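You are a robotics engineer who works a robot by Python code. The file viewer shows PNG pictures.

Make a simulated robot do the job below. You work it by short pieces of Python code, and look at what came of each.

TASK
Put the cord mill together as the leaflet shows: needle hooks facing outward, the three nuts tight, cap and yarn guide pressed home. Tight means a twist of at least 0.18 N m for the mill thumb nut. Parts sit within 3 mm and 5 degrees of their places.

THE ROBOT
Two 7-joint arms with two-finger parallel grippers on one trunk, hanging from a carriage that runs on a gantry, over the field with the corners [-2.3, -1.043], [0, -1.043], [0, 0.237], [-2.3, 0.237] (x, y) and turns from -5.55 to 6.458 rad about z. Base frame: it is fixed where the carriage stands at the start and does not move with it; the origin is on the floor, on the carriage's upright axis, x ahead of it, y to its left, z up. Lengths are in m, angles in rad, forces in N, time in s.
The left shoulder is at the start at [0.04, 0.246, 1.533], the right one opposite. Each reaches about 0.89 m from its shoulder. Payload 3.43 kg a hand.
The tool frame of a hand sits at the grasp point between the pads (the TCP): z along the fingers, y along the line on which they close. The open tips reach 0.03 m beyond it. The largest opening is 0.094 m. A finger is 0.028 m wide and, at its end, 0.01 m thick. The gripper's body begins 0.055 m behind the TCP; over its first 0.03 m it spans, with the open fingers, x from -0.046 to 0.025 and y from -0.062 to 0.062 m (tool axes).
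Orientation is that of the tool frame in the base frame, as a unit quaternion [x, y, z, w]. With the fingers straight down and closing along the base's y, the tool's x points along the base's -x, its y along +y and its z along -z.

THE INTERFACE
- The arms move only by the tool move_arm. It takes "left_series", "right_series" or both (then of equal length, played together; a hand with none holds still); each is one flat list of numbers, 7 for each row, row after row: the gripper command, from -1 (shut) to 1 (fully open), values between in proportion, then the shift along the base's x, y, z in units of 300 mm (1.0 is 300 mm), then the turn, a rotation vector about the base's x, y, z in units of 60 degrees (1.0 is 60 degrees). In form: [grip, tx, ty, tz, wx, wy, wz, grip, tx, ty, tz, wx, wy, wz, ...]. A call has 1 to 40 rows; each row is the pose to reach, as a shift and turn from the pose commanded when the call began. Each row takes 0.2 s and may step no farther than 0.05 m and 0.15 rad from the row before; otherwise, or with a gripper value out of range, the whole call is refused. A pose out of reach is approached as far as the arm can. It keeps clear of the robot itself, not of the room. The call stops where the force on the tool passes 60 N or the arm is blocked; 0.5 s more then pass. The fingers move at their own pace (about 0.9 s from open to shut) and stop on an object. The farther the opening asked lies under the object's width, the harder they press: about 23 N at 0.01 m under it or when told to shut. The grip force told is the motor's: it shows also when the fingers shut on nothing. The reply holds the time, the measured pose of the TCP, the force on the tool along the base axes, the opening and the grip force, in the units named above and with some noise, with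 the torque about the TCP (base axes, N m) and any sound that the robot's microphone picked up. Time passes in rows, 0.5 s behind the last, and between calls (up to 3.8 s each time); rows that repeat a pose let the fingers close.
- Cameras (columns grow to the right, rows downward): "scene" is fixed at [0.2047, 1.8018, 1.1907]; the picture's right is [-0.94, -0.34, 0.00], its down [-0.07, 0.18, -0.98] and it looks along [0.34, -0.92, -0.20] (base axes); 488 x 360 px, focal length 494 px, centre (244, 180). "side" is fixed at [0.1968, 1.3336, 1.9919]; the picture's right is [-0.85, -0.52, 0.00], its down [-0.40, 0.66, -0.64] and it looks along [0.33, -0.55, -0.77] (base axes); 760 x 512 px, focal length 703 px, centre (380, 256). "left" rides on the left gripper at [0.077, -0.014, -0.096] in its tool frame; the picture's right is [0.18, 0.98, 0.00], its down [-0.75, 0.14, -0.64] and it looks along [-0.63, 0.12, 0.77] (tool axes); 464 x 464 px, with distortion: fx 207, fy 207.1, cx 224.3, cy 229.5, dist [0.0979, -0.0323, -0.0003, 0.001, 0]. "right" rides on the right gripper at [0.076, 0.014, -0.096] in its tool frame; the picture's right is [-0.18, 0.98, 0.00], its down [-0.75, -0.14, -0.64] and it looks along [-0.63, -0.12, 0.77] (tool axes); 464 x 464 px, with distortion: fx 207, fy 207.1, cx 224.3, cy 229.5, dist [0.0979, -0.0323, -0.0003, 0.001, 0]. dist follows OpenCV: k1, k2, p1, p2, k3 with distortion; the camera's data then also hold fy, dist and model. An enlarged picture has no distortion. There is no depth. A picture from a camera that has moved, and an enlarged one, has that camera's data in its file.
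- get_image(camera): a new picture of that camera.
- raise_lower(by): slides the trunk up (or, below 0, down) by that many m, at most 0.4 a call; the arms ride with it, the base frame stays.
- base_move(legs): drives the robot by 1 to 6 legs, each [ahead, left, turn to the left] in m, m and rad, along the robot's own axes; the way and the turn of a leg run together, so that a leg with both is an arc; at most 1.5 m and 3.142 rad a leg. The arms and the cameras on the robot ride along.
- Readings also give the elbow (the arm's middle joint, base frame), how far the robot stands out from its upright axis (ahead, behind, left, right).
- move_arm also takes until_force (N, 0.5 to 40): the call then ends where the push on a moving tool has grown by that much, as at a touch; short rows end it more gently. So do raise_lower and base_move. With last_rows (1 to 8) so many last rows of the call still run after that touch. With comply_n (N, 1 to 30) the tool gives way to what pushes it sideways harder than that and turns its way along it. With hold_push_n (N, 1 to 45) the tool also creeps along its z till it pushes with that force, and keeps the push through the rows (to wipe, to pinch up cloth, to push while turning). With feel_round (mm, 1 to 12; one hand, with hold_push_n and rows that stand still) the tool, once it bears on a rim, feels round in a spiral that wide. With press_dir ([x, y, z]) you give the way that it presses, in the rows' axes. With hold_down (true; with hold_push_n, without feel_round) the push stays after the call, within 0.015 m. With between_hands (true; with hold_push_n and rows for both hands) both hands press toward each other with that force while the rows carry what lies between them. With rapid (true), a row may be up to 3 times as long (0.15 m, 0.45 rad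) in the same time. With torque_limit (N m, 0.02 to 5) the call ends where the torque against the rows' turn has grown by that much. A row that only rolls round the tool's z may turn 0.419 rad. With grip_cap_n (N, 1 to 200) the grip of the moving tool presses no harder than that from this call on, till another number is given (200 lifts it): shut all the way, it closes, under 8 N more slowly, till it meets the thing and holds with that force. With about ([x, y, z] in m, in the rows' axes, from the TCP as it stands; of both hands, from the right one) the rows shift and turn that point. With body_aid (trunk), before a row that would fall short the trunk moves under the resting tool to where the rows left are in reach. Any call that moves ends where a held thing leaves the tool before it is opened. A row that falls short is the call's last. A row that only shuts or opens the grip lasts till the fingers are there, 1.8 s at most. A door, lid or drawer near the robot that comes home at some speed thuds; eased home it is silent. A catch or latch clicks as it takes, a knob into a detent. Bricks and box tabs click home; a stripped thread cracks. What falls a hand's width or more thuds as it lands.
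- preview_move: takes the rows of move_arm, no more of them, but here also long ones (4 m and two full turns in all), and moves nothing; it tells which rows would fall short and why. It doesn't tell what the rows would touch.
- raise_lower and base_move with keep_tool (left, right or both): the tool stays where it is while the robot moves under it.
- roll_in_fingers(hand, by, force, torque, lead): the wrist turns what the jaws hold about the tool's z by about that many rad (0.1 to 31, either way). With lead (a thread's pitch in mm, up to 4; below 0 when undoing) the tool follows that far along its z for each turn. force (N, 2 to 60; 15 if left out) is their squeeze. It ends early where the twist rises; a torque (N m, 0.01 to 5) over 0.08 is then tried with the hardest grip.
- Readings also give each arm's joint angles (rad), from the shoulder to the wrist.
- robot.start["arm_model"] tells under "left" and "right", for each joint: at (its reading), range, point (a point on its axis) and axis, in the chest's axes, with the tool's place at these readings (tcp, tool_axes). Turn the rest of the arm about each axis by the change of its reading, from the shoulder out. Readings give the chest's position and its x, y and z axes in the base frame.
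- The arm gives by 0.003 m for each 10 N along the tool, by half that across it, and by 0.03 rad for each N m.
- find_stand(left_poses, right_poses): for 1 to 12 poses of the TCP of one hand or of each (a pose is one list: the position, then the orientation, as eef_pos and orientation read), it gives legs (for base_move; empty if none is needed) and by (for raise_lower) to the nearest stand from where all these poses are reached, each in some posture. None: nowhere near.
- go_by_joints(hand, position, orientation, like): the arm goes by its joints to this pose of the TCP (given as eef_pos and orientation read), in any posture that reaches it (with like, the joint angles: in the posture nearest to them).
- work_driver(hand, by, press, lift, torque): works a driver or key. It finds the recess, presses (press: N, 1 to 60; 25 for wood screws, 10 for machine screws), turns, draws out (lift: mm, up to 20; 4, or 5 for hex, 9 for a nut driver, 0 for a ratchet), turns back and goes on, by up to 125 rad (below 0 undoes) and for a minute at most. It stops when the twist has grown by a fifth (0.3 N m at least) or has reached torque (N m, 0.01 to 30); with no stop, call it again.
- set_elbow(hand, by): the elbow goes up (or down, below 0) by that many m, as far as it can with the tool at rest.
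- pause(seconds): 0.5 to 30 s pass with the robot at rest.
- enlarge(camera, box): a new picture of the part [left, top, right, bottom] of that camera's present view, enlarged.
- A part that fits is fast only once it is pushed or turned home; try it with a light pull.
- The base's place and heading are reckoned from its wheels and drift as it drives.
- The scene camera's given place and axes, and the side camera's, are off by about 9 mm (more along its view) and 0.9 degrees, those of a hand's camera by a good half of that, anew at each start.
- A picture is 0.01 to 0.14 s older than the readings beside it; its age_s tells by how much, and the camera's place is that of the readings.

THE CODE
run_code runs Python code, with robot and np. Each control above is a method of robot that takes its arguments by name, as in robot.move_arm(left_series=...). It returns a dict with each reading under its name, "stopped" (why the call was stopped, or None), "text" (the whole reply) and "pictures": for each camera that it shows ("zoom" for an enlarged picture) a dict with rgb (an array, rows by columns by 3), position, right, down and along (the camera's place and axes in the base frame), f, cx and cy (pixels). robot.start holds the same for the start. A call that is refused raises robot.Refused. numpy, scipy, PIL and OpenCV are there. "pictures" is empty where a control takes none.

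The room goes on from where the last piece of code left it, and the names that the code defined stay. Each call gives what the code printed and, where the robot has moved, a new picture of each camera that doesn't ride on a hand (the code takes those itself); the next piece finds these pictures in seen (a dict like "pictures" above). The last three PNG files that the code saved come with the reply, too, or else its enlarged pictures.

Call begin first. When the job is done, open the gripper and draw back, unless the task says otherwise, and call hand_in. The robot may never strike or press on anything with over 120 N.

Request:
begin()

```text
The code runs in /workdir/runs/start0.
clock: 0.0
left_eef_pos: [0.2546, 0.2982, 1.0539]
left_orientation: [0.0, 1.0, 0.0, 0.0]
left_force: [0.8, 0.4, -0.2]
left_wrist_torque: [-0.02, 0.03, 0.02]
left_finger_gap: 0.094
left_gripper_force: 0.0
left_joint angles: [-0.52, -0.007, 0.096, 2.231, 0.283, -1.716, -0.367]
left_elbow: [-0.101, 0.2445, 1.2228]
right_eef_pos: [0.3867, 0.0633, 1.1219]
right_orientation: [-0.001, 1.0, 0.0, 0.0]
right_force: [-1.0, 0.1, 0.2]
right_wrist_torque: [-0.01, 0.02, 0.02]
right_finger_gap: 0.094
right_gripper_force: 0.0
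right_joint angles: [0.225, -0.138, -0.782, 1.672, 0.178, -1.934, 0.621]
right_elbow: [0.138, -0.1803, 1.2137]
trunk travel left (down, up): [-0.766, 0.015]
robot x, y, heading: [0.0016, 0.0036, 0.004]
stands out: [0.441, 0.167, 0.361, 0.311]
chest position: [0.0006, 0.0001, 1.5336]
chest axes: [[1.0, 0.0, 0.0], [0.0, 1.0, 0.0], [0.0, 0.0, 1.0]]
at 0 s; pictures: scene, side
```

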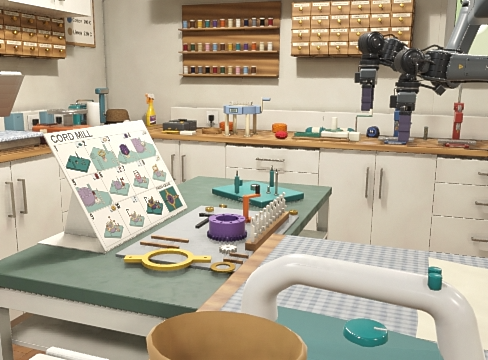

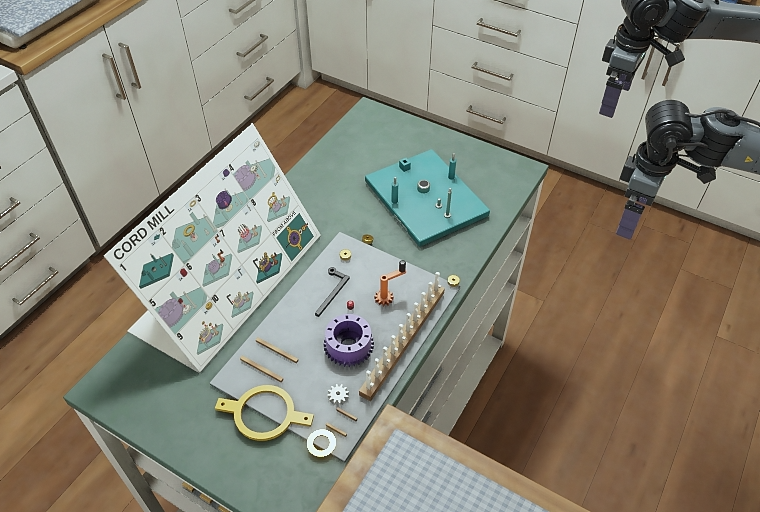

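```python
print(robot.start.keys())
print(robot.start['arm_model'])
from PIL import Image
r=robot.enlarge(camera='side',box=[95,115,335,380]); Image.fromarray(r['pictures']['zoom']['rgb']).save('a.png'); print(r['pictures']['zoom']['rgb'].shape)
r=robot.enlarge(camera='scene',box=[35,110,195,260]); Image.fromarray(r['pictures']['zoom']['rgb']).save('b.png')
r=robot.enlarge(camera='side',box=[200,220,480,480]); Image.fromarray(r['pictures']['zoom']['rgb']).save('c.png')
print(r['text'])
```

```text
dict_keys(['stopped', 'text', 'clock', 'left_eef_pos', 'left_orientation', 'left_force', 'left_wrist_torque', 'left_finger_gap', 'left_gripper_force', 'left_joint angles', 'left_elbow', 'right_eef_pos', 'right_orientation', 'right_force', 'right_wrist_torque', 'right_finger_gap', 'right_gripper_force', 'right_joint angles', 'right_elbow', 'trunk travel left (down, up)', 'robot x, y, heading', 'stands out', 'chest position', 'chest axes', 'pictures', 'arm_model'])
{'left': {'at': [-0.52098, -0.00785, 0.09529, 2.23036, 0.28309, -1.71636, -0.36669], 'range': [[-1.15192, 2.96706], [-0.40143, 2.56563], [-2.56563, 2.56563], [0.03491, 2.51327], [-1.46608, 1.46608], [-2.00713, 2.00713], [-3.00197, 3.00197]], 'point': [[0.04, 0.1732, 0.0], [0.04, 0.2462, 0.0], [-0.0106, 0.2454, -0.0881], [-0.1016, 0.2465, -0.3093], [0.182, 0.2708, -0.3008], [0.2542, 0.2985, -0.2895], [0.2542, 0.2985, -0.3445]], 'axis': [[0.0, -1.0, 0.0], [0.8673, 0.0, -0.4977], [0.4977, 0.0078, 0.8673], [0.0864, -0.9954, -0.0406], [-0.1355, -0.0521, 0.9894], [0.3586, -0.9335, 0.0], [-0.0001, -0.0001, 1.0]], 'slides': [False, False, False, False, False, False, False], 'tcp': [0.2542, 0.2985, -0.4795], 'tool_axes': [[-1.0, 0.0, -0.0001], [0.0, 1.0, 0.0001], [0.0001, 0.0001, -1.0]]}, 'right': {'at': [0.22585, -0.13736, -0.78173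, 1.67255, 0.17855, -1.93382, 0.62204], 'range': [[-1.15192, 2.96706], [-0.40143, 2.56563], [-2.56563, 2.56563], [0.03491, 2.51327], [-1.46608, 1.46608], [-2.00713, 2.00713], [-3.00197, 3.00197]], 'point': [[0.04, -0.1732, 0.0], [0.04, -0.2462, 0.0], [0.0625, -0.2323, -0.0981], [0.1361, -0.178, -0.3192], [0.3274, 0.0211, -0.2494], [0.3868, 0.0636, -0.2217], [0.3868, 0.0636, -0.2767]], 'axis': [[0.0, -1.0, 0.0], [-0.9746, 0.0, -0.2239], [0.2218, 0.1369, -0.9654], [0.7084, -0.703, 0.0631], [0.2887, 0.207, -0.9348], [0.5827, -0.8127, 0.0], [0.0001, 0.0001, -1.0]], 'slides': [False, False, False, False, False, False, False], 'tcp': [0.3868, 0.0637, -0.4117], 'tool_axes': [[-1.0, 0.0, -0.0001], [0.0, 1.0, 0.0001], [0.0001, 0.0001, -1.0]]}}
(512, 760, 3)
1.97 times; it has an f, cx and cy of its own
at 0 s; pictures: a.png, b.png, c.png
```

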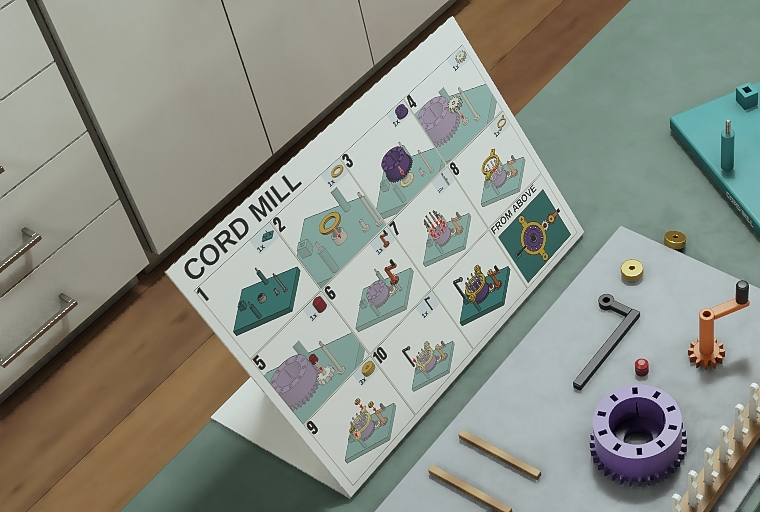

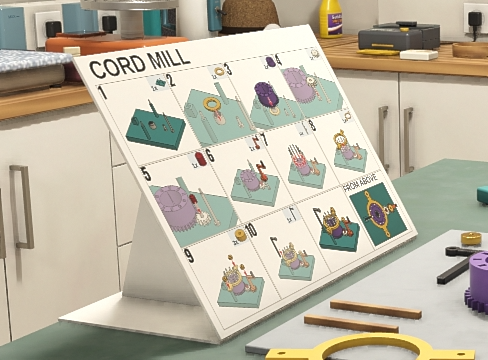

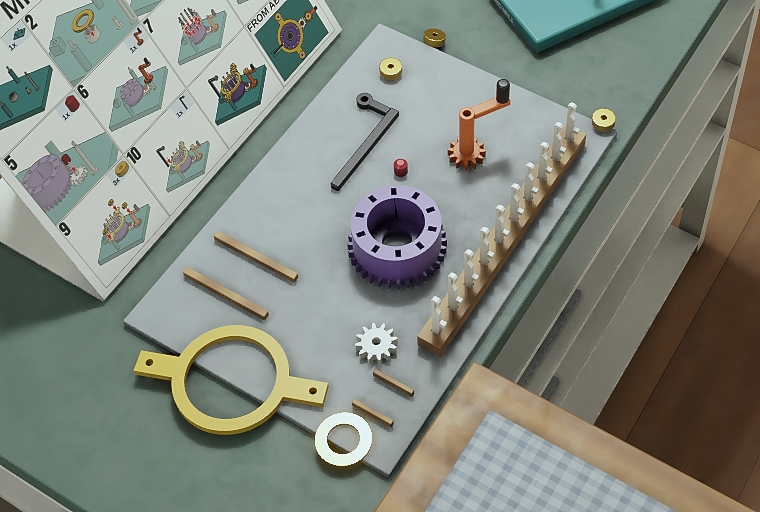

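```python
def zoom(cam,box,fn):
    r=robot.enlarge(camera=cam,box=box); z=r['pictures']['zoom']; Image.fromarray(z['rgb']).save(fn); return z
zoom('side',[120,215,220,315],'a.png')
zoom('side',[170,165,275,260],'b.png')
zoom('side',[215,140,325,270],'c.png')
for k,v in robot.start['pictures'].items(): print(k,{a:b for a,b in v.items() if a!='rgb'})
```

```text
scene {'position': array([0.2047, 1.8018, 1.1907]), 'right': array([-0.939 , -0.3441,  0.    ]), 'down': array([-0.0674,  0.1838, -0.9806]), 'along': array([ 0.3374, -0.9208, -0.1958]), 'f': 494.5, 'cx': 244.0, 'cy': 180.0, 'age_s': 0.097}
right {'position': array([0.3086, 0.079 , 1.2182]), 'right': array([1.841e-01, 9.829e-01, 1.000e-04]), 'down': array([ 0.754 , -0.1413,  0.6416]), 'along': array([ 0.6306, -0.1181, -0.7671]), 'f': 207.0, 'cx': 224.3, 'cy': 229.5, 'fy': 207.1, 'dist': array([ 0.0979, -0.0323, -0.0003,  0.001 ,  0.    ]), 'model': 'radial', 'age_s': 0.099}
left {'position': array([0.1773, 0.2836, 1.1486]), 'right': array([-0.1828,  0.9832, -0.0012]), 'down': array([0.7542, 0.141 , 0.6413]), 'along': array([ 0.6306,  0.1164, -0.7673]), 'f': 207.0, 'cx': 224.3, 'cy': 229.5, 'fy': 207.1, 'dist': array([ 0.0979, -0.0323, -0.0003,  0.001 ,  0.    ]), 'model': 'radial', 'age_s': 0.121}
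side {'position': array([0.1968, 1.3336, 1.9919]), 'right': array([-0.855 , -0.5186,  0.    ]), 'down': array([-0.3975,  0.6554, -0.6422]), 'along': array([ 0.3331, -0.5491, -0.7665]), 'f': 703.4, 'cx': 380.0, 'cy': 256.0, 'age_s': 0.117}
at 0 s; pictures: a.png, b.png, c.png
```

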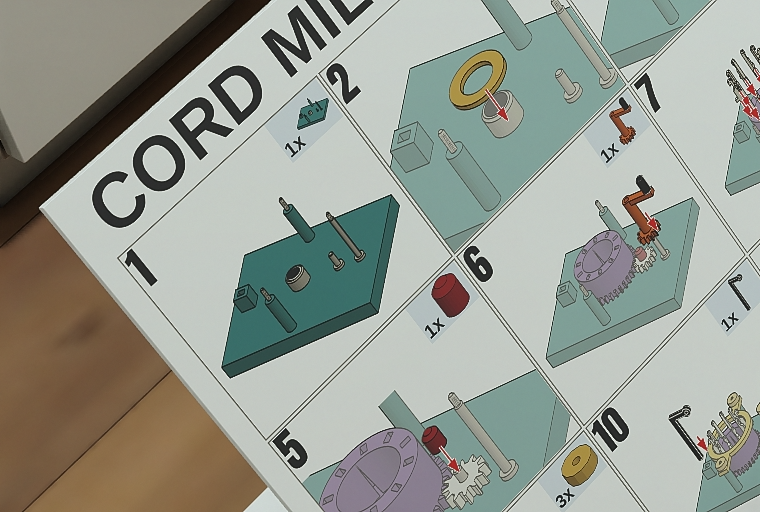

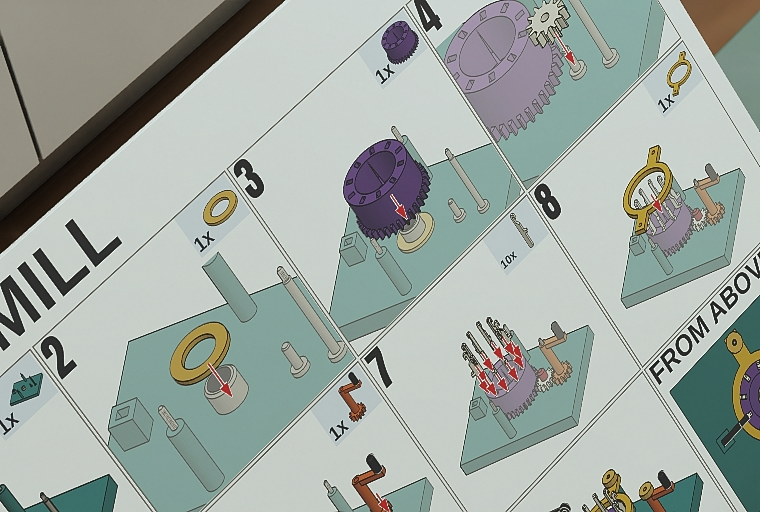

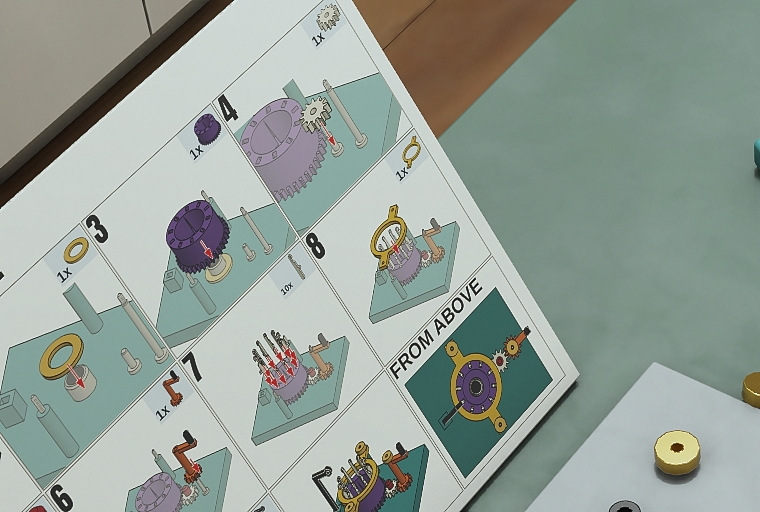

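```python
zoom('side',[160,270,270,365],'a.png')
zoom('side',[235,205,325,300],'b.png')
zoom('side',[355,140,495,250],'c.png')
```

```text
at 0 s; pictures: a.png, b.png, c.png
```

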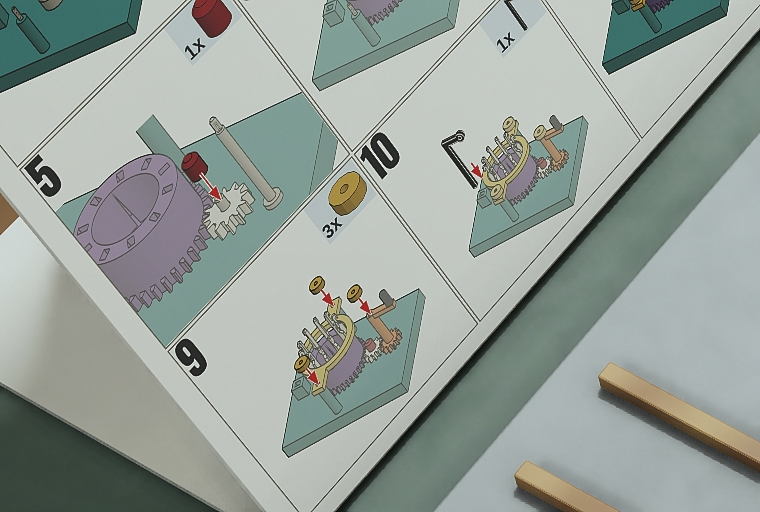

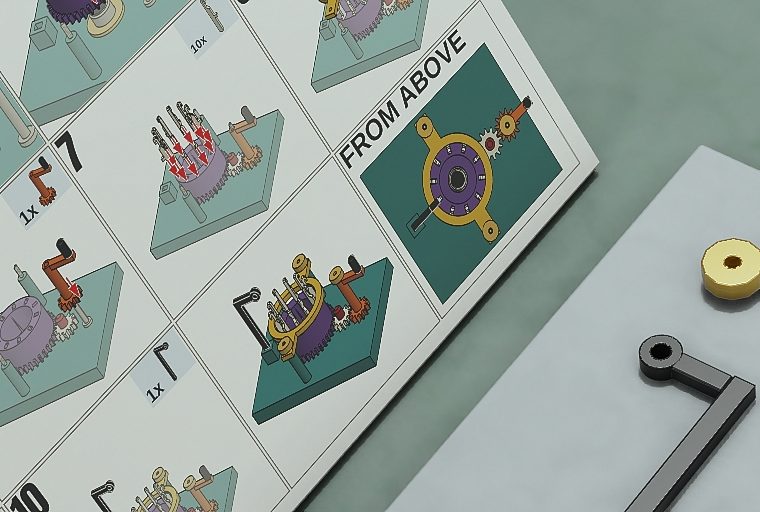

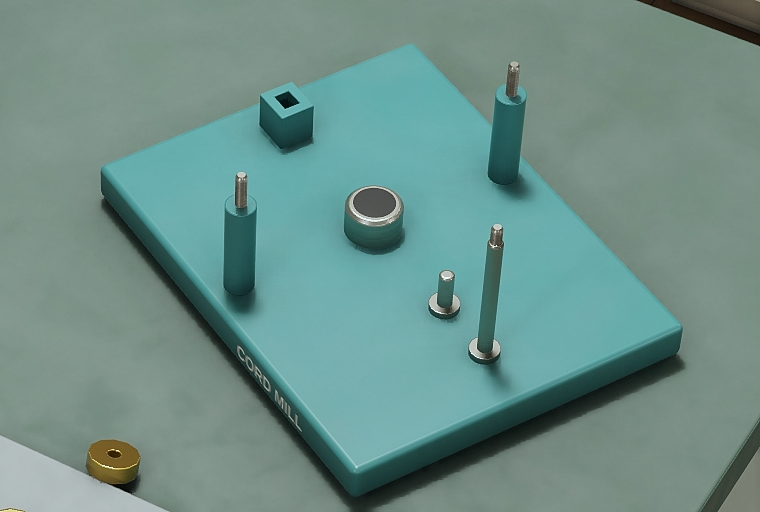

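```python
zoom('scene',[110,205,260,290],'a.png')
zoom('scene',[195,155,315,255],'b.png')
zoom('side',[205,330,375,470],'c.png')
```

```text
at 0 s; pictures: a.png, b.png, c.png
```

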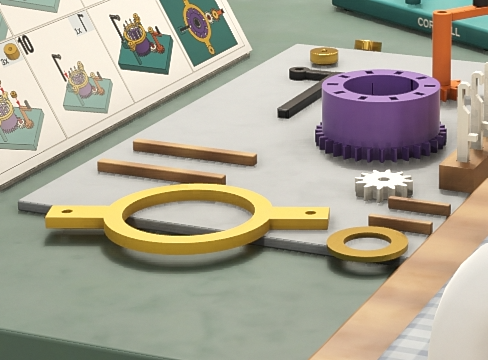

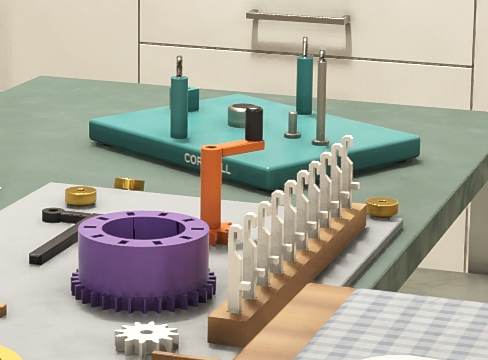

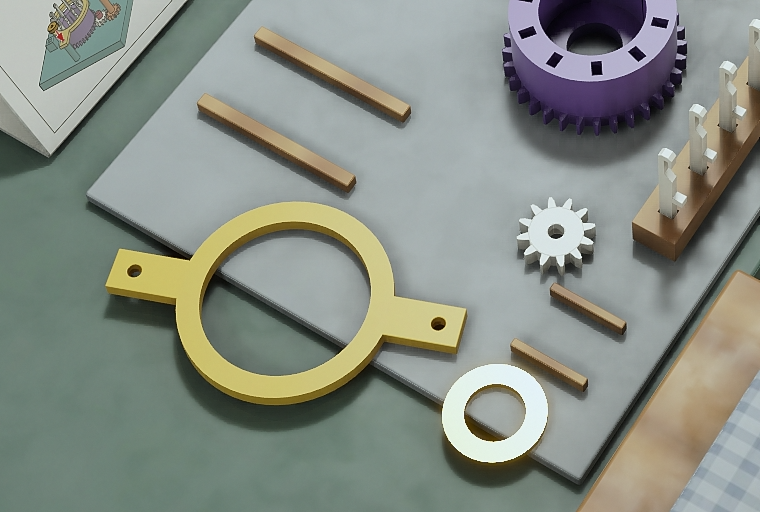

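```python
import cv2
from scipy.spatial.transform import Rotation as Rot
np.set_printoptions(precision=4,suppress=True,linewidth=160)
def ray(c,u,v):
    if 'dist' in c and c.get('dist') is not None:
        K=np.array([[c['f'],0,c['cx']],[0,c.get('fy',c['f']),c['cy']],[0,0,1.]])
        p=cv2.undistortPointsIter(np.array([[[u,v]]],float),K,np.array(c['dist'],float),None,None,(cv2.TERM_CRITERIA_COUNT|cv2.TERM_CRITERIA_EPS,50,1e-9))[0,0]
        x,y=p
    else:
        x=(u-c['cx'])/c['f']; y=(v-c['cy'])/c.get('fy',c['f'])
    d=np.array(c['along'])+x*np.array(c['right'])+y*np.array(c['down'])
    return np.array(c['position'],float),d/np.linalg.norm(d)
def onz(c,u,v,z):
    o,d=ray(c,u,v); return o+d*(z-o[2])/d[2]
def tri(obs):
    A=np.zeros((3,3));b=np.zeros(3);rs=[ray(*o) for o in obs]
    for o,d in rs:
        M=np.eye(3)-np.outer(d,d);A+=M;b+=M@o
    p=np.linalg.solve(A,b)
    return p,[float(np.linalg.norm(np.cross(p-o,d))) for o,d in rs]
def proj(c,P):
    P=np.atleast_2d(P)-np.array(c['position'])
    X=P@np.array(c['right']);Y=P@np.array(c['down']);Z=P@np.array(c['along'])
    x=X/Z;y=Y/Z
    if c.get('dist') is not None:
        k1,k2,p1,p2,k3=c['dist'];r2=x*x+y*y;s=1+k1*r2+k2*r2*r2+k3*r2**3
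        x,y=x*s+2*p1*x*y+p2*(r2+2*x*x),y*s+p1*(r2+2*y*y)+2*p2*x*y
    return np.squeeze(np.c_[c['cx']+c['f']*x,c['cy']+c.get('fy',c['f'])*y])
r=robot.pause(seconds=1.0)
print(r['text'])
sc=robot.start['pictures']['scene'];sd=robot.start['pictures']['side']
pts={'idler':((228,248),(338,393)),'cyl top':((226,218),(348,333)),'washer':((223,267),(321,443)),'ring':((168,258),(265,411)),'spindle':((255,185),(423,185)),'nut3':((293,212),(453,280)),'crank knob':((258,184),(402,262))}
for k,(a,b) in pts.items(): print(k,tri([(sc,*a),(sd,*b)]))
zoom('scene',[110,205,260,290],'a.png')
```

```text
clock: 1.0
left_eef_pos: [0.2546, 0.2982, 1.0539]
left_orientation: [0.0, 1.0, 0.0, 0.0]
left_force: [-0.5, 1.0, 0.2]
left_mean force: [0.31, 0.17, 0.15]
left_wrist_torque: [0.03, -0.02, 0.01]
left_finger_gap: 0.094
left_gripper_force: 0.0
left_joint angles: [-0.52, -0.009, 0.096, 2.231, 0.283, -1.716, -0.367]
left_elbow: [-0.101, 0.2445, 1.2228]
right_eef_pos: [0.3867, 0.0633, 1.122]
right_orientation: [-0.001, 1.0, 0.0, 0.0]
right_force: [0.0, 0.8, -0.8]
right_mean force: [0.27, 0.28, -0.02]
right_wrist_torque: [0.02, 0.0, 0.0]
right_finger_gap: 0.094
right_gripper_force: 0.1
right_joint angles: [0.225, -0.138, -0.782, 1.672, 0.178, -1.934, 0.621]
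right_elbow: [0.138, -0.1803, 1.2137]
trunk travel left (down, up): [-0.766, 0.015]
robot x, y, heading: [0.0016, 0.0036, 0.004]
stands out: [0.441, 0.167, 0.36, 0.311]
chest position: [0.0006, 0.0001, 1.5336]
chest axes: [[1.0, 0.0, 0.0], [0.0, 1.0, 0.0], [0.0, 0.0, 1.0]]
idler (array([0.6   , 0.8227, 0.8245]), [0.0015580656777108295, 0.0015580656777108481])
cyl top (array([0.6434, 0.7222, 0.863 ]), [0.003465202920514509, 0.003465202920514861])
washer (array([0.5725, 0.9191, 0.8186]), [0.001234606870030148, 0.001234606870030323])
ring (array([0.6953, 0.9227, 0.8233]), [0.002691030232548682, 0.002691030232548834])
spindle (array([0.7197, 0.2843, 0.8536]), [0.002158203049300113, 0.0021582030493002163])
nut3 (array([0.5402, 0.4752, 0.8258]), [0.002050137762139787, 0.0020501377621396522])
crank knob (array([0.6199, 0.5545, 0.917 ]), [0.0012817415808280249, 0.0012817415808278941])
at 1 s; pictures: scene, side, a.png
```

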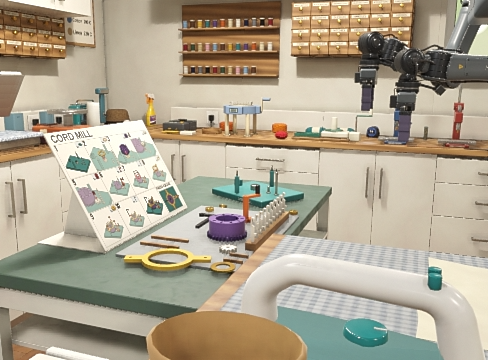

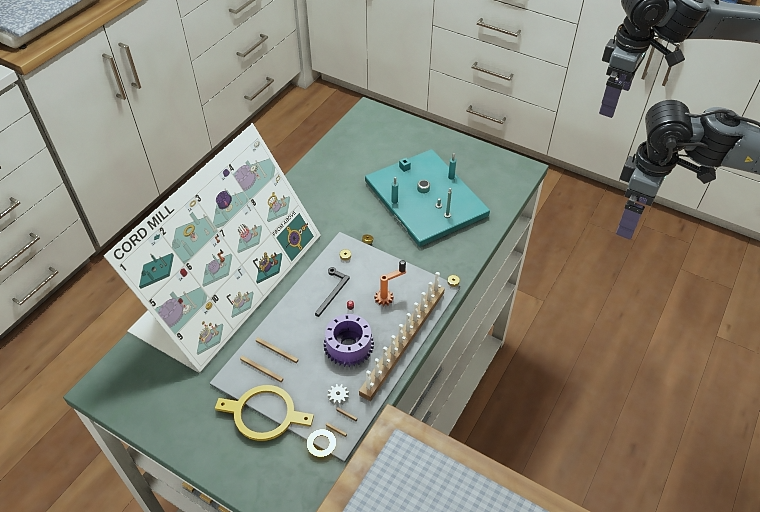

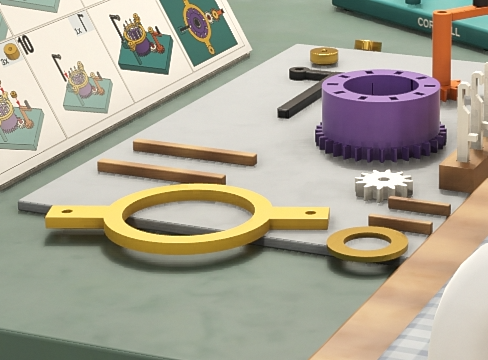

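```python
import time
def img(cam,fn=None):
    r=robot.get_image(camera=cam); z=r['pictures'][cam]
    if fn: Image.fromarray(z['rgb']).save(fn)
    return z
L=img('left','a.png');Rr=img('right','b.png')
pts={'table2 corner':((283,235),(388,405)),'leaf top near':((44,134),(105,256)),'leaf top far':((141,120),(253,124)),'leaf bot near':((107,251),(201,372)),'leaf bot far':((188,208),(320,237)),'table corner far':((332,186),(548,165))}
for k,(a,b) in pts.items(): print(k,tri([(sc,*a),(sd,*b)]))
dq=[0,1,0,0]
for name,p in dict(ring=[0.695,0.92,0.84],lug=[0.63,0.90,0.84],washer=[0.572,0.92,0.84],mill=[0.72,0.28,0.9]).items():
    r=robot.find_stand(left_poses=[p+dq]); print(name,r['text'])
```

```text
table2 corner (array([0.4862, 0.8135, 0.8666]), [0.00871541431178606, 0.008715414311785746])
leaf top near (array([0.9989, 0.9205, 1.0744]), [0.003219077139544512, 0.003219077139544098])
leaf top far (array([0.9987, 0.5147, 1.0761]), [0.004727874134281475, 0.0047278741342816335])
leaf bot near (array([0.8515, 0.9189, 0.8186]), [0.0023149976657925097, 0.002314997665792382])
leaf bot far (array([0.8512, 0.5165, 0.8197]), [0.002217661481694548, 0.0022176614816940424])
table corner far (array([0.5094, 0.0284, 0.8147]), [0.0020004445781514235, 0.002000444578151381])
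ring legs: None
by: None
lug legs: None
by: None
washer legs: [[0.0, 0.234, 0.0], [0.0, 0.0, -0.524]]
by: -0.5
mill legs: [[0.0, 0.0, -0.524]]
by: -0.4
at 1 s; pictures: scene, side, a.png, b.png
```

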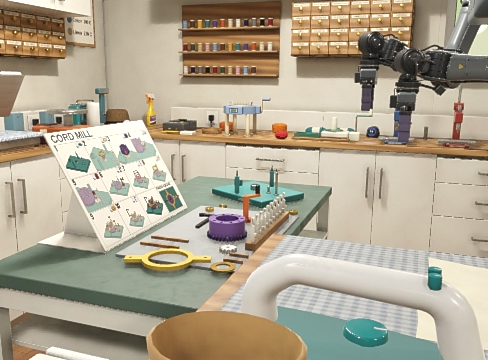

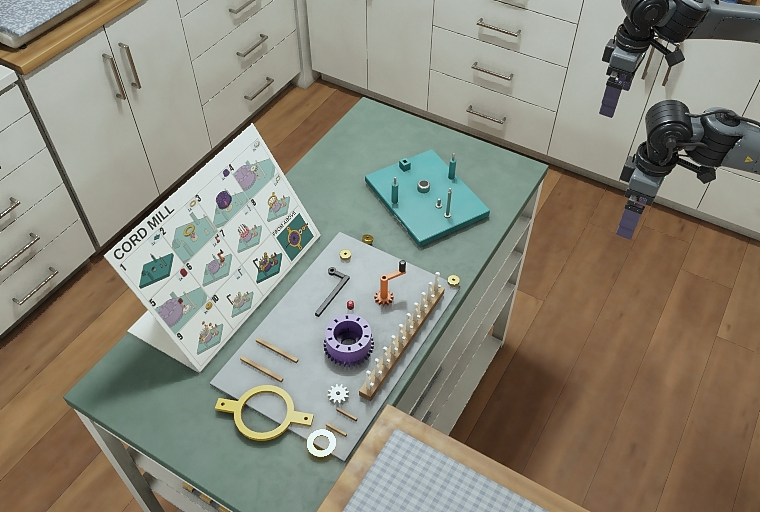

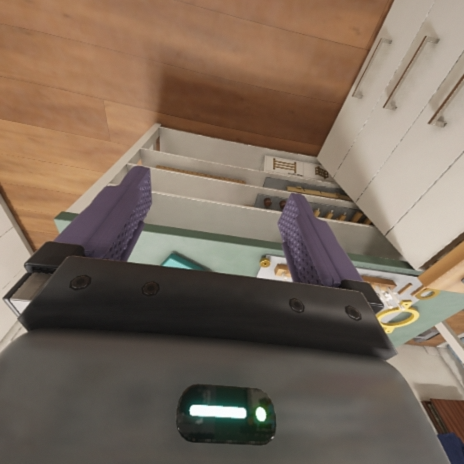

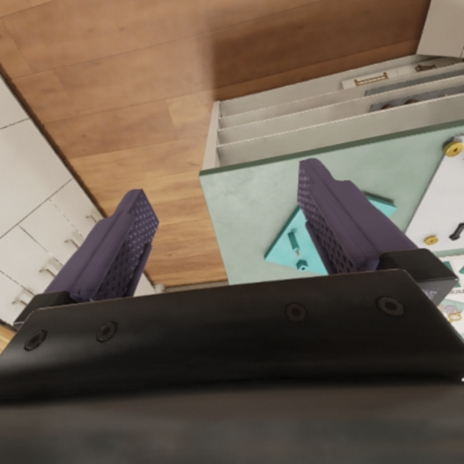

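```python
from scipy.optimize import least_squares
AM=robot.start['arm_model']
def fk(hand,q,full=False):
    m=AM[hand];R=np.eye(3);t=np.zeros(3);pts=[]
    for i in range(7):
        a=np.array(m['axis'][i]);a=a/np.linalg.norm(a);p=np.array(m['point'][i])
        pts.append(R@p+t)
        Ri=Rot.from_rotvec(a*(q[i]-m['at'][i])).as_matrix()
        t=t+R@(p-Ri@p);R=R@Ri
    P=R@np.array(m['tcp'])+t;Rt=R@np.array(m['tool_axes']).T
    return (P,Rt,pts) if full else (P,Rt)
def Rz(a): return Rot.from_euler('z',a).as_matrix()
def ik(hand,P,R,stand,q0=None,n=6,margin=0.04):
    # stand=(x,y,heading,chest z)
    Rb=Rz(stand[2]);Pc=Rb.T@(np.array(P)-[stand[0],stand[1],stand[3]]);Rc=Rb.T@R
    rg=np.array(AM[hand]['range']);lo=rg[:,0]+margin;hi=rg[:,1]-margin
    best=None;rng=np.random.default_rng(0)
    for k in range(n):
        s=np.clip(q0,lo+1e-3,hi-1e-3) if (k==0 and q0 is not None) else rng.uniform(lo,hi)
        def f(q):
            p,r=fk(hand,q);return np.r_[(p-Pc),0.2*Rot.from_matrix(r@Rc.T).as_rotvec(),1e-4*(q-s)]
        o=least_squares(f,s,bounds=(lo,hi),max_nfev=60)
        e=np.linalg.norm(o.fun[:6])
        if best is None or e<best[0]: best=(e,o.x)
        if e<3e-4: break
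    return best
for h in ['left','right']:
    print(h,fk(h,np.zeros(7),True))
R0=Rot.from_quat([0,1,0,0]).as_matrix()
t=time.time()
for hd in [-0.5,-0.7]:
  for cz in [1.05,1.15,1.25]:
    print(hd,cz,[round(ik('left',p,R0,(0,0.237,hd,cz),AM['left']['at'],n=3)[0],4) for p in ([0.695,0.92,0.84],[0.63,0.90,0.84],[0.572,0.92,0.84],[0.72,0.28,0.9],[0.64,0.72,0.86])])
print(time.time()-t)
```

```text
left (array([ 0.0399,  0.2462, -0.8899]), array([[-1.,  0., -0.],
       [ 0.,  1.,  0.],
       [ 0.,  0., -1.]]), [array([0.04  , 0.1732, 0.    ]), array([0.04  , 0.2462, 0.    ]), array([ 0.04  ,  0.2462, -0.1016]), array([ 0.0713,  0.2462, -0.3387]), array([ 0.04  ,  0.2462, -0.6218]), array([ 0.0399,  0.2462, -0.6999]), array([ 0.0399,  0.2462, -0.7549])])
right (array([ 0.0399, -0.2462, -0.89  ]), array([[-1.    , -0.0001, -0.0001],
       [-0.0001,  1.    , -0.0001],
       [ 0.0001, -0.0001, -1.    ]]), [array([ 0.04  , -0.1732,  0.    ]), array([ 0.04  , -0.2462,  0.    ]), array([ 0.04  , -0.2462, -0.1016]), array([ 0.0712, -0.2462, -0.3388]), array([ 0.04  , -0.2462, -0.6219]), array([ 0.04  , -0.2463, -0.7   ]), array([ 0.04  , -0.2463, -0.755 ])])
-0.5 1.05 [np.float64(0.0185), np.float64(0.0), np.float64(0.0), np.float64(0.0606), np.float64(0.0607)]
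-0.5 1.15 [np.float64(0.0257), np.float64(0.0), np.float64(0.0), np.float64(0.0335), np.float64(0.025)]
-0.5 1.25 [np.float64(0.0433), np.float64(0.0), np.float64(0.0), np.float64(0.0), np.float64(0.0)]
-0.7 1.05 [np.float64(0.0169), np.float64(0.0), np.float64(0.0), np.float64(0.0772), np.float64(0.0)]
-0.7 1.15 [np.float64(0.0241), np.float64(0.0), np.float64(0.0), np.float64(0.0521), np.float64(0.0)]
-0.7 1.25 [np.float64(0.0417), np.float64(0.0), np.float64(0.0), np.float64(0.0029), np.float64(0.0)]
6.650431156158447
at 1 s; pictures: none, as the robot has not moved
```

```python
S={}
def upd(r):
    S.clear();S.update({k:v for k,v in r.items() if k not in('pictures',)});return r
def pose(h='left'):
    return np.array(S[h+'_eef_pos'],float),Rot.from_quat(S[h+'_orientation']).as_matrix()
def brief(h='left'):
    p,R=pose(h)
    print(h[0].upper(),'t=%.1f'%S['clock'],'p',p,'z',R[:,2].round(3),'yaw %.1f'%np.degrees(np.arctan2(-R[0,1],R[1,1])),'F',S[h+'_force'],S.get(h+'_mean force',''),'T',S[h+'_wrist_torque'],'gap',S[h+'_finger_gap'],'gf',S[h+'_gripper_force'],'stop:',S['stopped'])
for i in range(3):
    z=img('left'); print(z['position'],z['along'],z['right'])
r=upd(robot.base_move(legs=[[0,0.233,0],[0,0,-0.6]]));print(r['text'])
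r=upd(robot.raise_lower(by=-0.2,keep_tool='both'));print(r['text'])
```

```text
[0.1773 0.2835 1.1486] [ 0.6306  0.1163 -0.7673] [-0.1829  0.9832 -0.0012]
[0.1773 0.2835 1.1486] [ 0.6306  0.1163 -0.7673] [-0.1829  0.9832 -0.0012]
[0.1773 0.2835 1.1486] [ 0.6306  0.1163 -0.7673] [-0.1829  0.9832 -0.0012]
clock: 4.5
left_eef_pos: [0.3767, 0.3386, 1.0533]
left_orientation: [0.294, 0.956, 0.0, 0.0]
left_force: [1.1, -0.1, 0.0]
left_wrist_torque: [0.01, 0.0, -0.03]
left_finger_gap: 0.094
left_gripper_force: 0.0
left_joint angles: [-0.52, -0.007, 0.094, 2.231, 0.283, -1.717, -0.367]
left_elbow: [0.0536, 0.4942, 1.2233]
right_eef_pos: [0.3549, 0.0704, 1.1218]
right_orientation: [0.293, 0.956, 0.001, 0.001]
right_force: [-1.0, -0.3, 0.4]
right_wrist_torque: [0.05, 0.04, 0.0]
right_finger_gap: 0.094
right_gripper_force: 0.0
right_joint angles: [0.225, -0.138, -0.782, 1.672, 0.178, -1.934, 0.621]
right_elbow: [0.0105, 0.0103, 1.2137]
trunk travel left (down, up): [-0.766, 0.015]
robot x, y, heading: [0.0016, 0.235, -0.598]
stands out: [0.441, 0.167, 0.361, 0.311]
chest position: [-0.0004, 0.2353, 1.5337]
chest axes: [[0.8279, -0.5608, 0.0], [0.5608, 0.8279, 0.0001], [0.0, -0.0001, 1.0]]
clock: 5.3
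left_eef_pos: [0.3767, 0.3385, 1.0534]
left_orientation: [0.294, 0.956, 0.0, 0.0]
left_force: [-0.2, 0.5, 1.1]
left_wrist_torque: [0.01, -0.02, 0.0]
left_finger_gap: 0.094
left_gripper_force: 0.0
left_joint angles: [-0.52, 0.0, 0.093, 2.246, 0.284, -1.733, -0.361]
left_elbow: [0.0553, 0.4956, 1.2195]
left hand out of reach, approached as far as the arm can: row 1
right_eef_pos: [0.3548, 0.0701, 1.122]
right_orientation: [0.293, 0.956, 0.0, 0.0]
right_force: [-0.8, -0.1, -0.8]
right_wrist_torque: [0.0, -0.01, 0.0]
right_finger_gap: 0.094
right_gripper_force: 0.1
right_joint angles: [0.23, -0.138, -0.782, 1.684, 0.18, -1.95, 0.623]
right_elbow: [0.0147, 0.0116, 1.2092]
trunk travel left (down, up): [-0.759, 0.022]
robot x, y, heading: [0.0016, 0.2349, -0.598]
stands out: [0.441, 0.166, 0.361, 0.311]
chest position: [-0.001, 0.2348, 1.5276]
chest axes: [[0.8278, -0.561, 0.0], [0.561, 0.8278, 0.0], [0.0, 0.0, 1.0]]
at 5 s; pictures: scene, side
```

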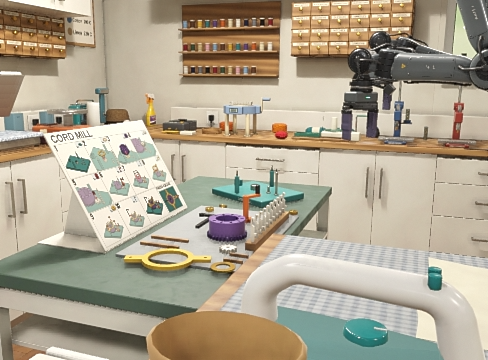

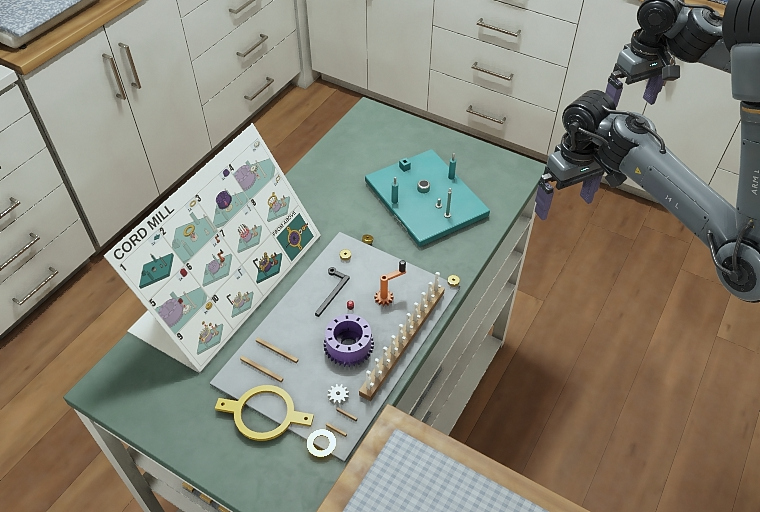

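```python
G={'left':1.0,'right':1.0}
def g_of(w): return float(np.clip(w/0.094*2-1,-1,1))
def Rdown(yaw_deg): return Rz(np.radians(yaw_deg))@R0
def rows_rel(dp,rv,g,step=0.03,astep=0.1,hold=0,n=None,ease=True):
    dp=np.array(dp,float);rv=np.array(rv,float)
    if n is None:
        n=int(max(1,np.ceil(np.linalg.norm(dp)/step),np.ceil(np.linalg.norm(rv)/astep)))
    out=[]
    for i in range(1,n+1):
        s=i/n
        out.append([g,*(dp*s/0.3),*(rv*s/(np.pi/3))])
    out+= [out[-1]]*hold
    return out
def flat(rows): return [float(x) for r in rows for x in r]
def notes(r):
    ks=('clock','left_','right_','trunk travel','robot x','stands out','chest')
    for l in r['text'].split('\n'):
        if not l.startswith(ks) and not l.startswith('pictures'): print('   >>',l)
def rel(dp=(0,0,0),rv=(0,0,0),h='left',g=None,step=0.03,astep=0.1,hold=0,n=None,quiet=False,**kw):
    if g is not None: G[h]=g
    rows=rows_rel(dp,rv,G[h],step,astep,hold,n)
    if len(rows)>40:
        k=int(np.ceil(len(rows)/36))
        for i in range(k):
            r=rel(np.array(dp)/k,np.array(rv)/k,h,None,step,astep,0,None,True,**kw)
            if r['stopped']: break
        if not quiet: brief(h)
        return r
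    r=upd(robot.move_arm(**{h+'_series':flat(rows)},**kw));notes(r)
    if not quiet: brief(h)
    return r
def go(P=None,R=None,h='left',g=None,step=0.03,astep=0.1,fix=0,quiet=False,**kw):
    p,Rc=pose(h)
    P=p if P is None else np.array(P,float)
    rv=np.zeros(3) if R is None else Rot.from_matrix(R@Rc.T).as_rotvec()
    r=rel(P-p,rv,h,g,step,astep,quiet=True,**kw)
    for i in range(fix):
        if r['stopped']: break
        p,Rc=pose(h);rv=np.zeros(3) if R is None else Rot.from_matrix(R@Rc.T).as_rotvec()
        if np.linalg.norm(P-p)<0.00025 and np.linalg.norm(rv)<0.003: break
        r=rel(P-p,rv,h,None,step,astep,quiet=True)
    if not quiet: brief(h)
    return r
def prev(P,R=None,h='left'):
    p,Rc=pose(h);rv=np.zeros(3) if R is None else Rot.from_matrix(R@Rc.T).as_rotvec()
    n=int(min(40,max(1,np.ceil(np.linalg.norm(np.array(P)-p)/0.04),np.ceil(np.linalg.norm(rv)/0.12))))
    r=robot.preview_move(**{h+'_series':flat(rows_rel(np.array(P)-p,rv,G[h],n=n))});print(r['text']);return r
prev([0.15,-0.15,1.1],None,'right')
go([0.15,-0.15,1.1],None,'right')
prev([0.6,0.36,1.2],Rdown(0))
go([0.6,0.36,1.2],Rdown(0))
r=upd(robot.raise_lower(by=-0.15));brief();print(S['chest position'],S['left_joint angles'])
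```

```text
right hand would fall short: row 5, 6, 7, 8 (row 5: the arm would meet the robot's body; short by 0.027 m and 0.0 rad; another posture of the arm reaches the last pose; with body_aid the robot looks for a place from which the rows are in reach)
   >> right hand out of reach, approached as far as the arm can: row 7 (row 7: the arm would meet the robot's body; short by 0.028 m and 0.0 rad)
   >> right joints allow a turn about the tool's z of: [2.793, 0.0]
R t=7.1 p [ 0.2417 -0.0501  1.1065] z [ 0.  0. -1.] yaw -34.1 F [-0.2, -0.1, 0.0]  T [0.01, -0.02, -0.03] gap 0.094 gf 0.1 stop: None
left hand would fall short: row 1, 2, 3, 4, 5, 6, 7 (row 1: the arm would meet the robot's body; short by 0.034 m and 0.07 rad; another posture of the arm reaches the last pose; with body_aid the robot looks for a place from which the rows are in reach)
   >> left hand out of reach, approached as far as the arm can: row 1 (row 1: the arm would meet the robot's body; short by 0.025 m and 0.052 rad)
   >> left joints allow a turn about the tool's z of: [1.745, -3.665]
L t=7.6 p [0.381  0.3399 1.0566] z [ 0.002 -0.001 -1.   ] yaw -33.6 F [0.3, 0.5, 0.2]  T [0.01, 0.01, 0.01] gap 0.094 gf 0.0 stop: None
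L t=10.0 p [0.3822 0.3397 0.9055] z [ 0.002 -0.001 -1.   ] yaw -33.6 F [0.8, 0.3, 0.5]  T [-0.03, 0.01, -0.04] gap 0.094 gf 0.0 stop: None
[-0.0006, 0.2344, 1.3785] [-0.508, 0.0, 0.099, 2.244, 0.286, -1.745, -0.36]
at 10 s; pictures: scene, side
```

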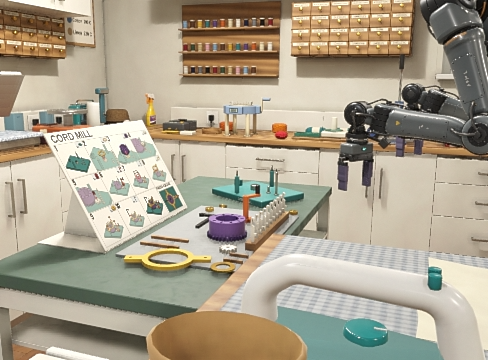

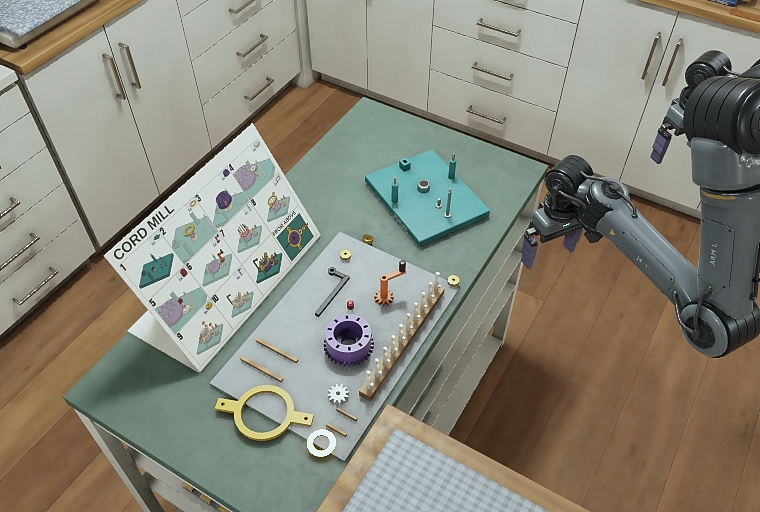

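```python
class Short(Exception): pass
def notes(r):
    ks=('clock','left_','right_','trunk travel','robot x','stands out','chest')
    bad=False
    for l in r['text'].split('\n'):
        if not l.startswith(ks) and not l.startswith('pictures'):
            print('   >>',l)
            if 'out of reach' in l: bad=True
    if bad: brief(); raise Short()
r=upd(robot.raise_lower(by=0.13));brief()
r=upd(robot.set_elbow(hand='left',by=0.1));print(r['text'])
prev([0.6,0.36,1.05],Rdown(0))
```

```text
L t=12.2 p [0.3807 0.3389 1.0356] z [ 0.002 -0.001 -1.   ] yaw -33.6 F [-0.5, -1.0, 0.5]  T [-0.05, 0.02, -0.02] gap 0.094 gf 0.1 stop: None
clock: 12.6
left_eef_pos: [0.3806, 0.3389, 1.0357]
left_orientation: [0.289, 0.957, 0.0, 0.001]
left_force: [1.0, 0.5, 0.5]
left_wrist_torque: [0.02, 0.0, 0.02]
left_finger_gap: 0.094
left_gripper_force: 0.1
left_joint angles: [-0.508, 0.003, 0.099, 2.251, 0.288, -1.752, -0.36]
left_elbow: [0.0597, 0.4981, 1.196]
left hand out of reach, approached as far as the arm can: row 1
right_eef_pos: [0.2427, -0.0509, 1.0863]
right_orientation: [0.293, 0.956, 0.0, 0.0]
right_force: [0.2, 0.4, 0.0]
right_wrist_torque: [-0.02, 0.0, -0.02]
right_finger_gap: 0.094
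right_gripper_force: 0.0
right_joint angles: [-0.028, 0.091, -0.504, 2.039, 0.169, -1.974, 0.353]
right_elbow: [-0.1008, -0.0145, 1.1654]
trunk travel left (down, up): [-0.739, 0.042]
robot x, y, heading: [0.0016, 0.2349, -0.598]
stands out: [0.41, 0.162, 0.364, 0.333]
chest position: [0.0004, 0.2347, 1.5052]
chest axes: [[0.8278, -0.561, 0.0], [0.561, 0.8278, 0.0], [0.0, 0.0, 1.0]]
left hand would fall short: row 1, 2, 3, 4, 5, 6 (row 1: the arm would meet the robot's body; short by 0.037 m and 0.105 rad; another posture of the arm reaches the last pose; with body_aid the robot looks for a place from which the rows are in reach)
at 13 s; pictures: scene, side
```

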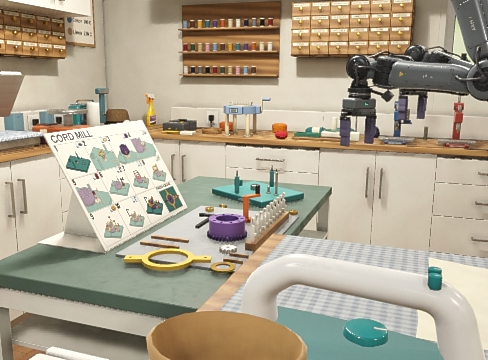

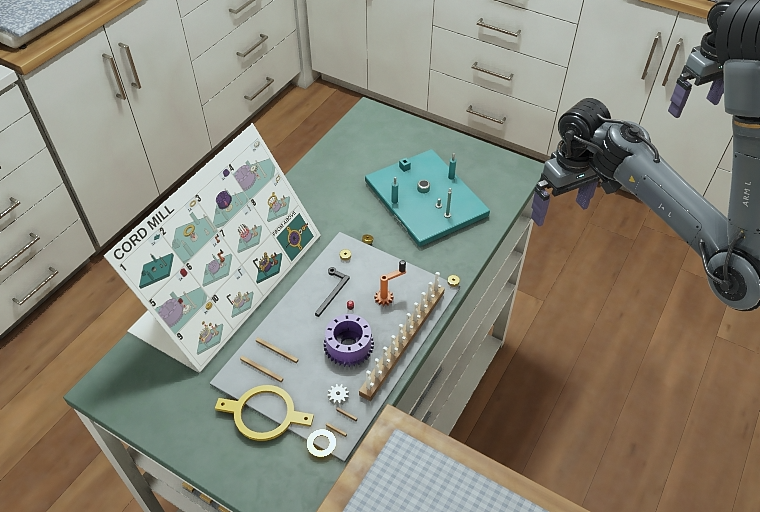

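```python
def pv(dp,rv=(0,0,0),h='left',n=None):
    r=robot.preview_move(**{h+'_series':flat(rows_rel(dp,rv,G[h],n=n))});return r['text']
for dp,rv in [([0,0,-0.05],[0,0,0]),([0.1,0,0],[0,0,0]),([0.1,0,-0.05],[0,0,0]),([0,0.1,0],[0,0,0]),([0,0,0],[0,0,0.6]),([0,0,0],[0,0,-0.6]),([0,0,0],[0,-0.3,0]),([0.2,0,0],[0,-0.3,0])]:
    print(dp,rv,pv(dp,rv))
zoom('scene',[330,0,488,160],'a.png')
```

```text
[0, 0, -0.05] [0, 0, 0] every row is in reach
[0.1, 0, 0] [0, 0, 0] left hand would fall short: row 1, 2, 3, 4 (row 1: the arm would meet the robot's body; short by 0.025 m and 0.0 rad; another posture of the arm reaches the last pose; with body_aid the robot looks for a place from which the rows are in reach)
[0.1, 0, -0.05] [0, 0, 0] every row is in reach
[0, 0.1, 0] [0, 0, 0] every row is in reach
[0, 0, 0] [0, 0, 0.6] every row is in reach
[0, 0, 0] [0, 0, -0.6] every row is in reach
[0, 0, 0] [0, -0.3, 0] every row is in reach
[0.2, 0, 0] [0, -0.3, 0] every row is in reach
at 13 s; pictures: scene, side, a.png
```

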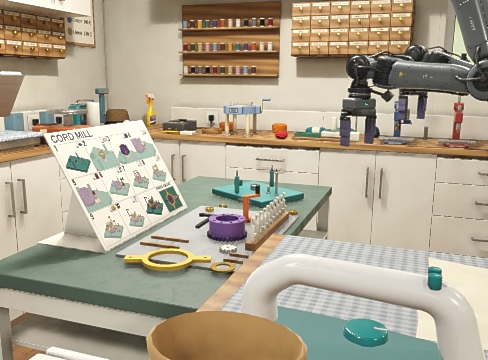

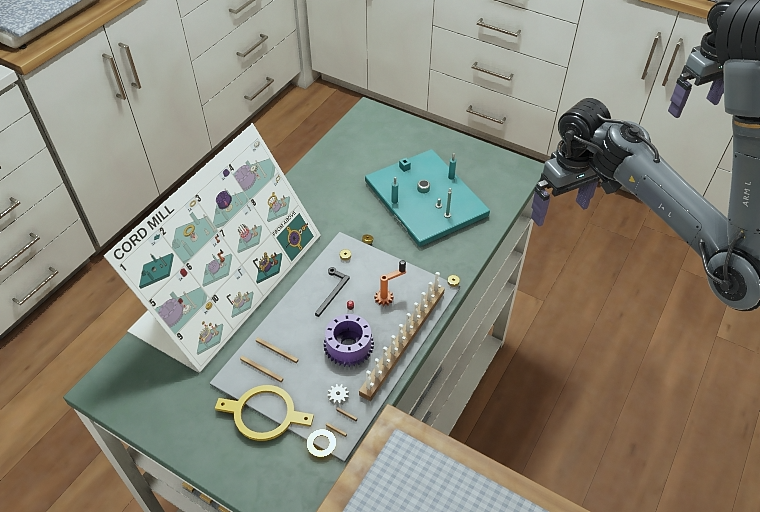

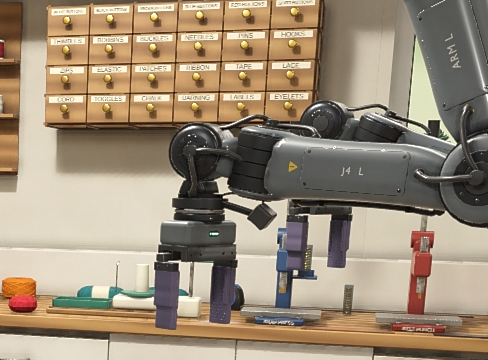

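```python
go([0.43,0.34,0.99],Rdown(-20))
prev([0.62,0.33,0.985],Rdown(0))
go([0.62,0.33,0.985],Rdown(0))
print(S['left_joint angles'],S['chest position'])
L=img('left','a.png')
z=zoom('left',[132,150,332,350],'b.png');print({a:b for a,b in z.items() if a!='rgb'},z['rgb'].shape);print({a:b for a,b in L.items() if a!='rgb'})
```

```text
>> left joints allow a turn about the tool's z of: [2.269, -3.84]
L t=13.7 p [0.4293 0.3422 0.9894] z [-0.006 -0.001 -1.   ] yaw -20.0 F [0.5, -0.4, -0.1]  T [-0.05, 0.02, -0.04] gap 0.094 gf 0.1 stop: None
every row is in reach
   >> left joints allow a turn about the tool's z of: [4.363, -4.014]
L t=15.5 p [0.6225 0.328  0.9876] z [ 0.004  0.006 -1.   ] yaw 0.0 F [-0.8, 0.0, 0.4]  T [-0.02, -0.02, -0.02] gap 0.094 gf 0.0 stop: None
[0.188, 0.099, 0.291, 1.438, 0.414, -1.655, -0.122] [0.0002, 0.2348, 1.5052]
{'position': array([0.5445, 0.3122, 1.0832]), 'right': array([-0.183 ,  0.9831,  0.0047]), 'down': array([0.7515, 0.1368, 0.6454]), 'along': array([ 0.6339,  0.1217, -0.7638]), 'f': 490.4, 'cx': 215.0, 'cy': 185.9, 'age_s': 0.121} (464, 464, 3)
{'position': array([0.5445, 0.3122, 1.0832]), 'right': array([-0.183 ,  0.9831,  0.0047]), 'down': array([0.7515, 0.1368, 0.6454]), 'along': array([ 0.6339,  0.1217, -0.7638]), 'f': 207.0, 'cx': 224.3, 'cy': 229.5, 'fy': 207.1, 'dist': array([ 0.0979, -0.0323, -0.0003,  0.001 ,  0.    ]), 'model': 'radial', 'age_s': 0.121}
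at 15 s; pictures: scene, side, a.png, b.png
```

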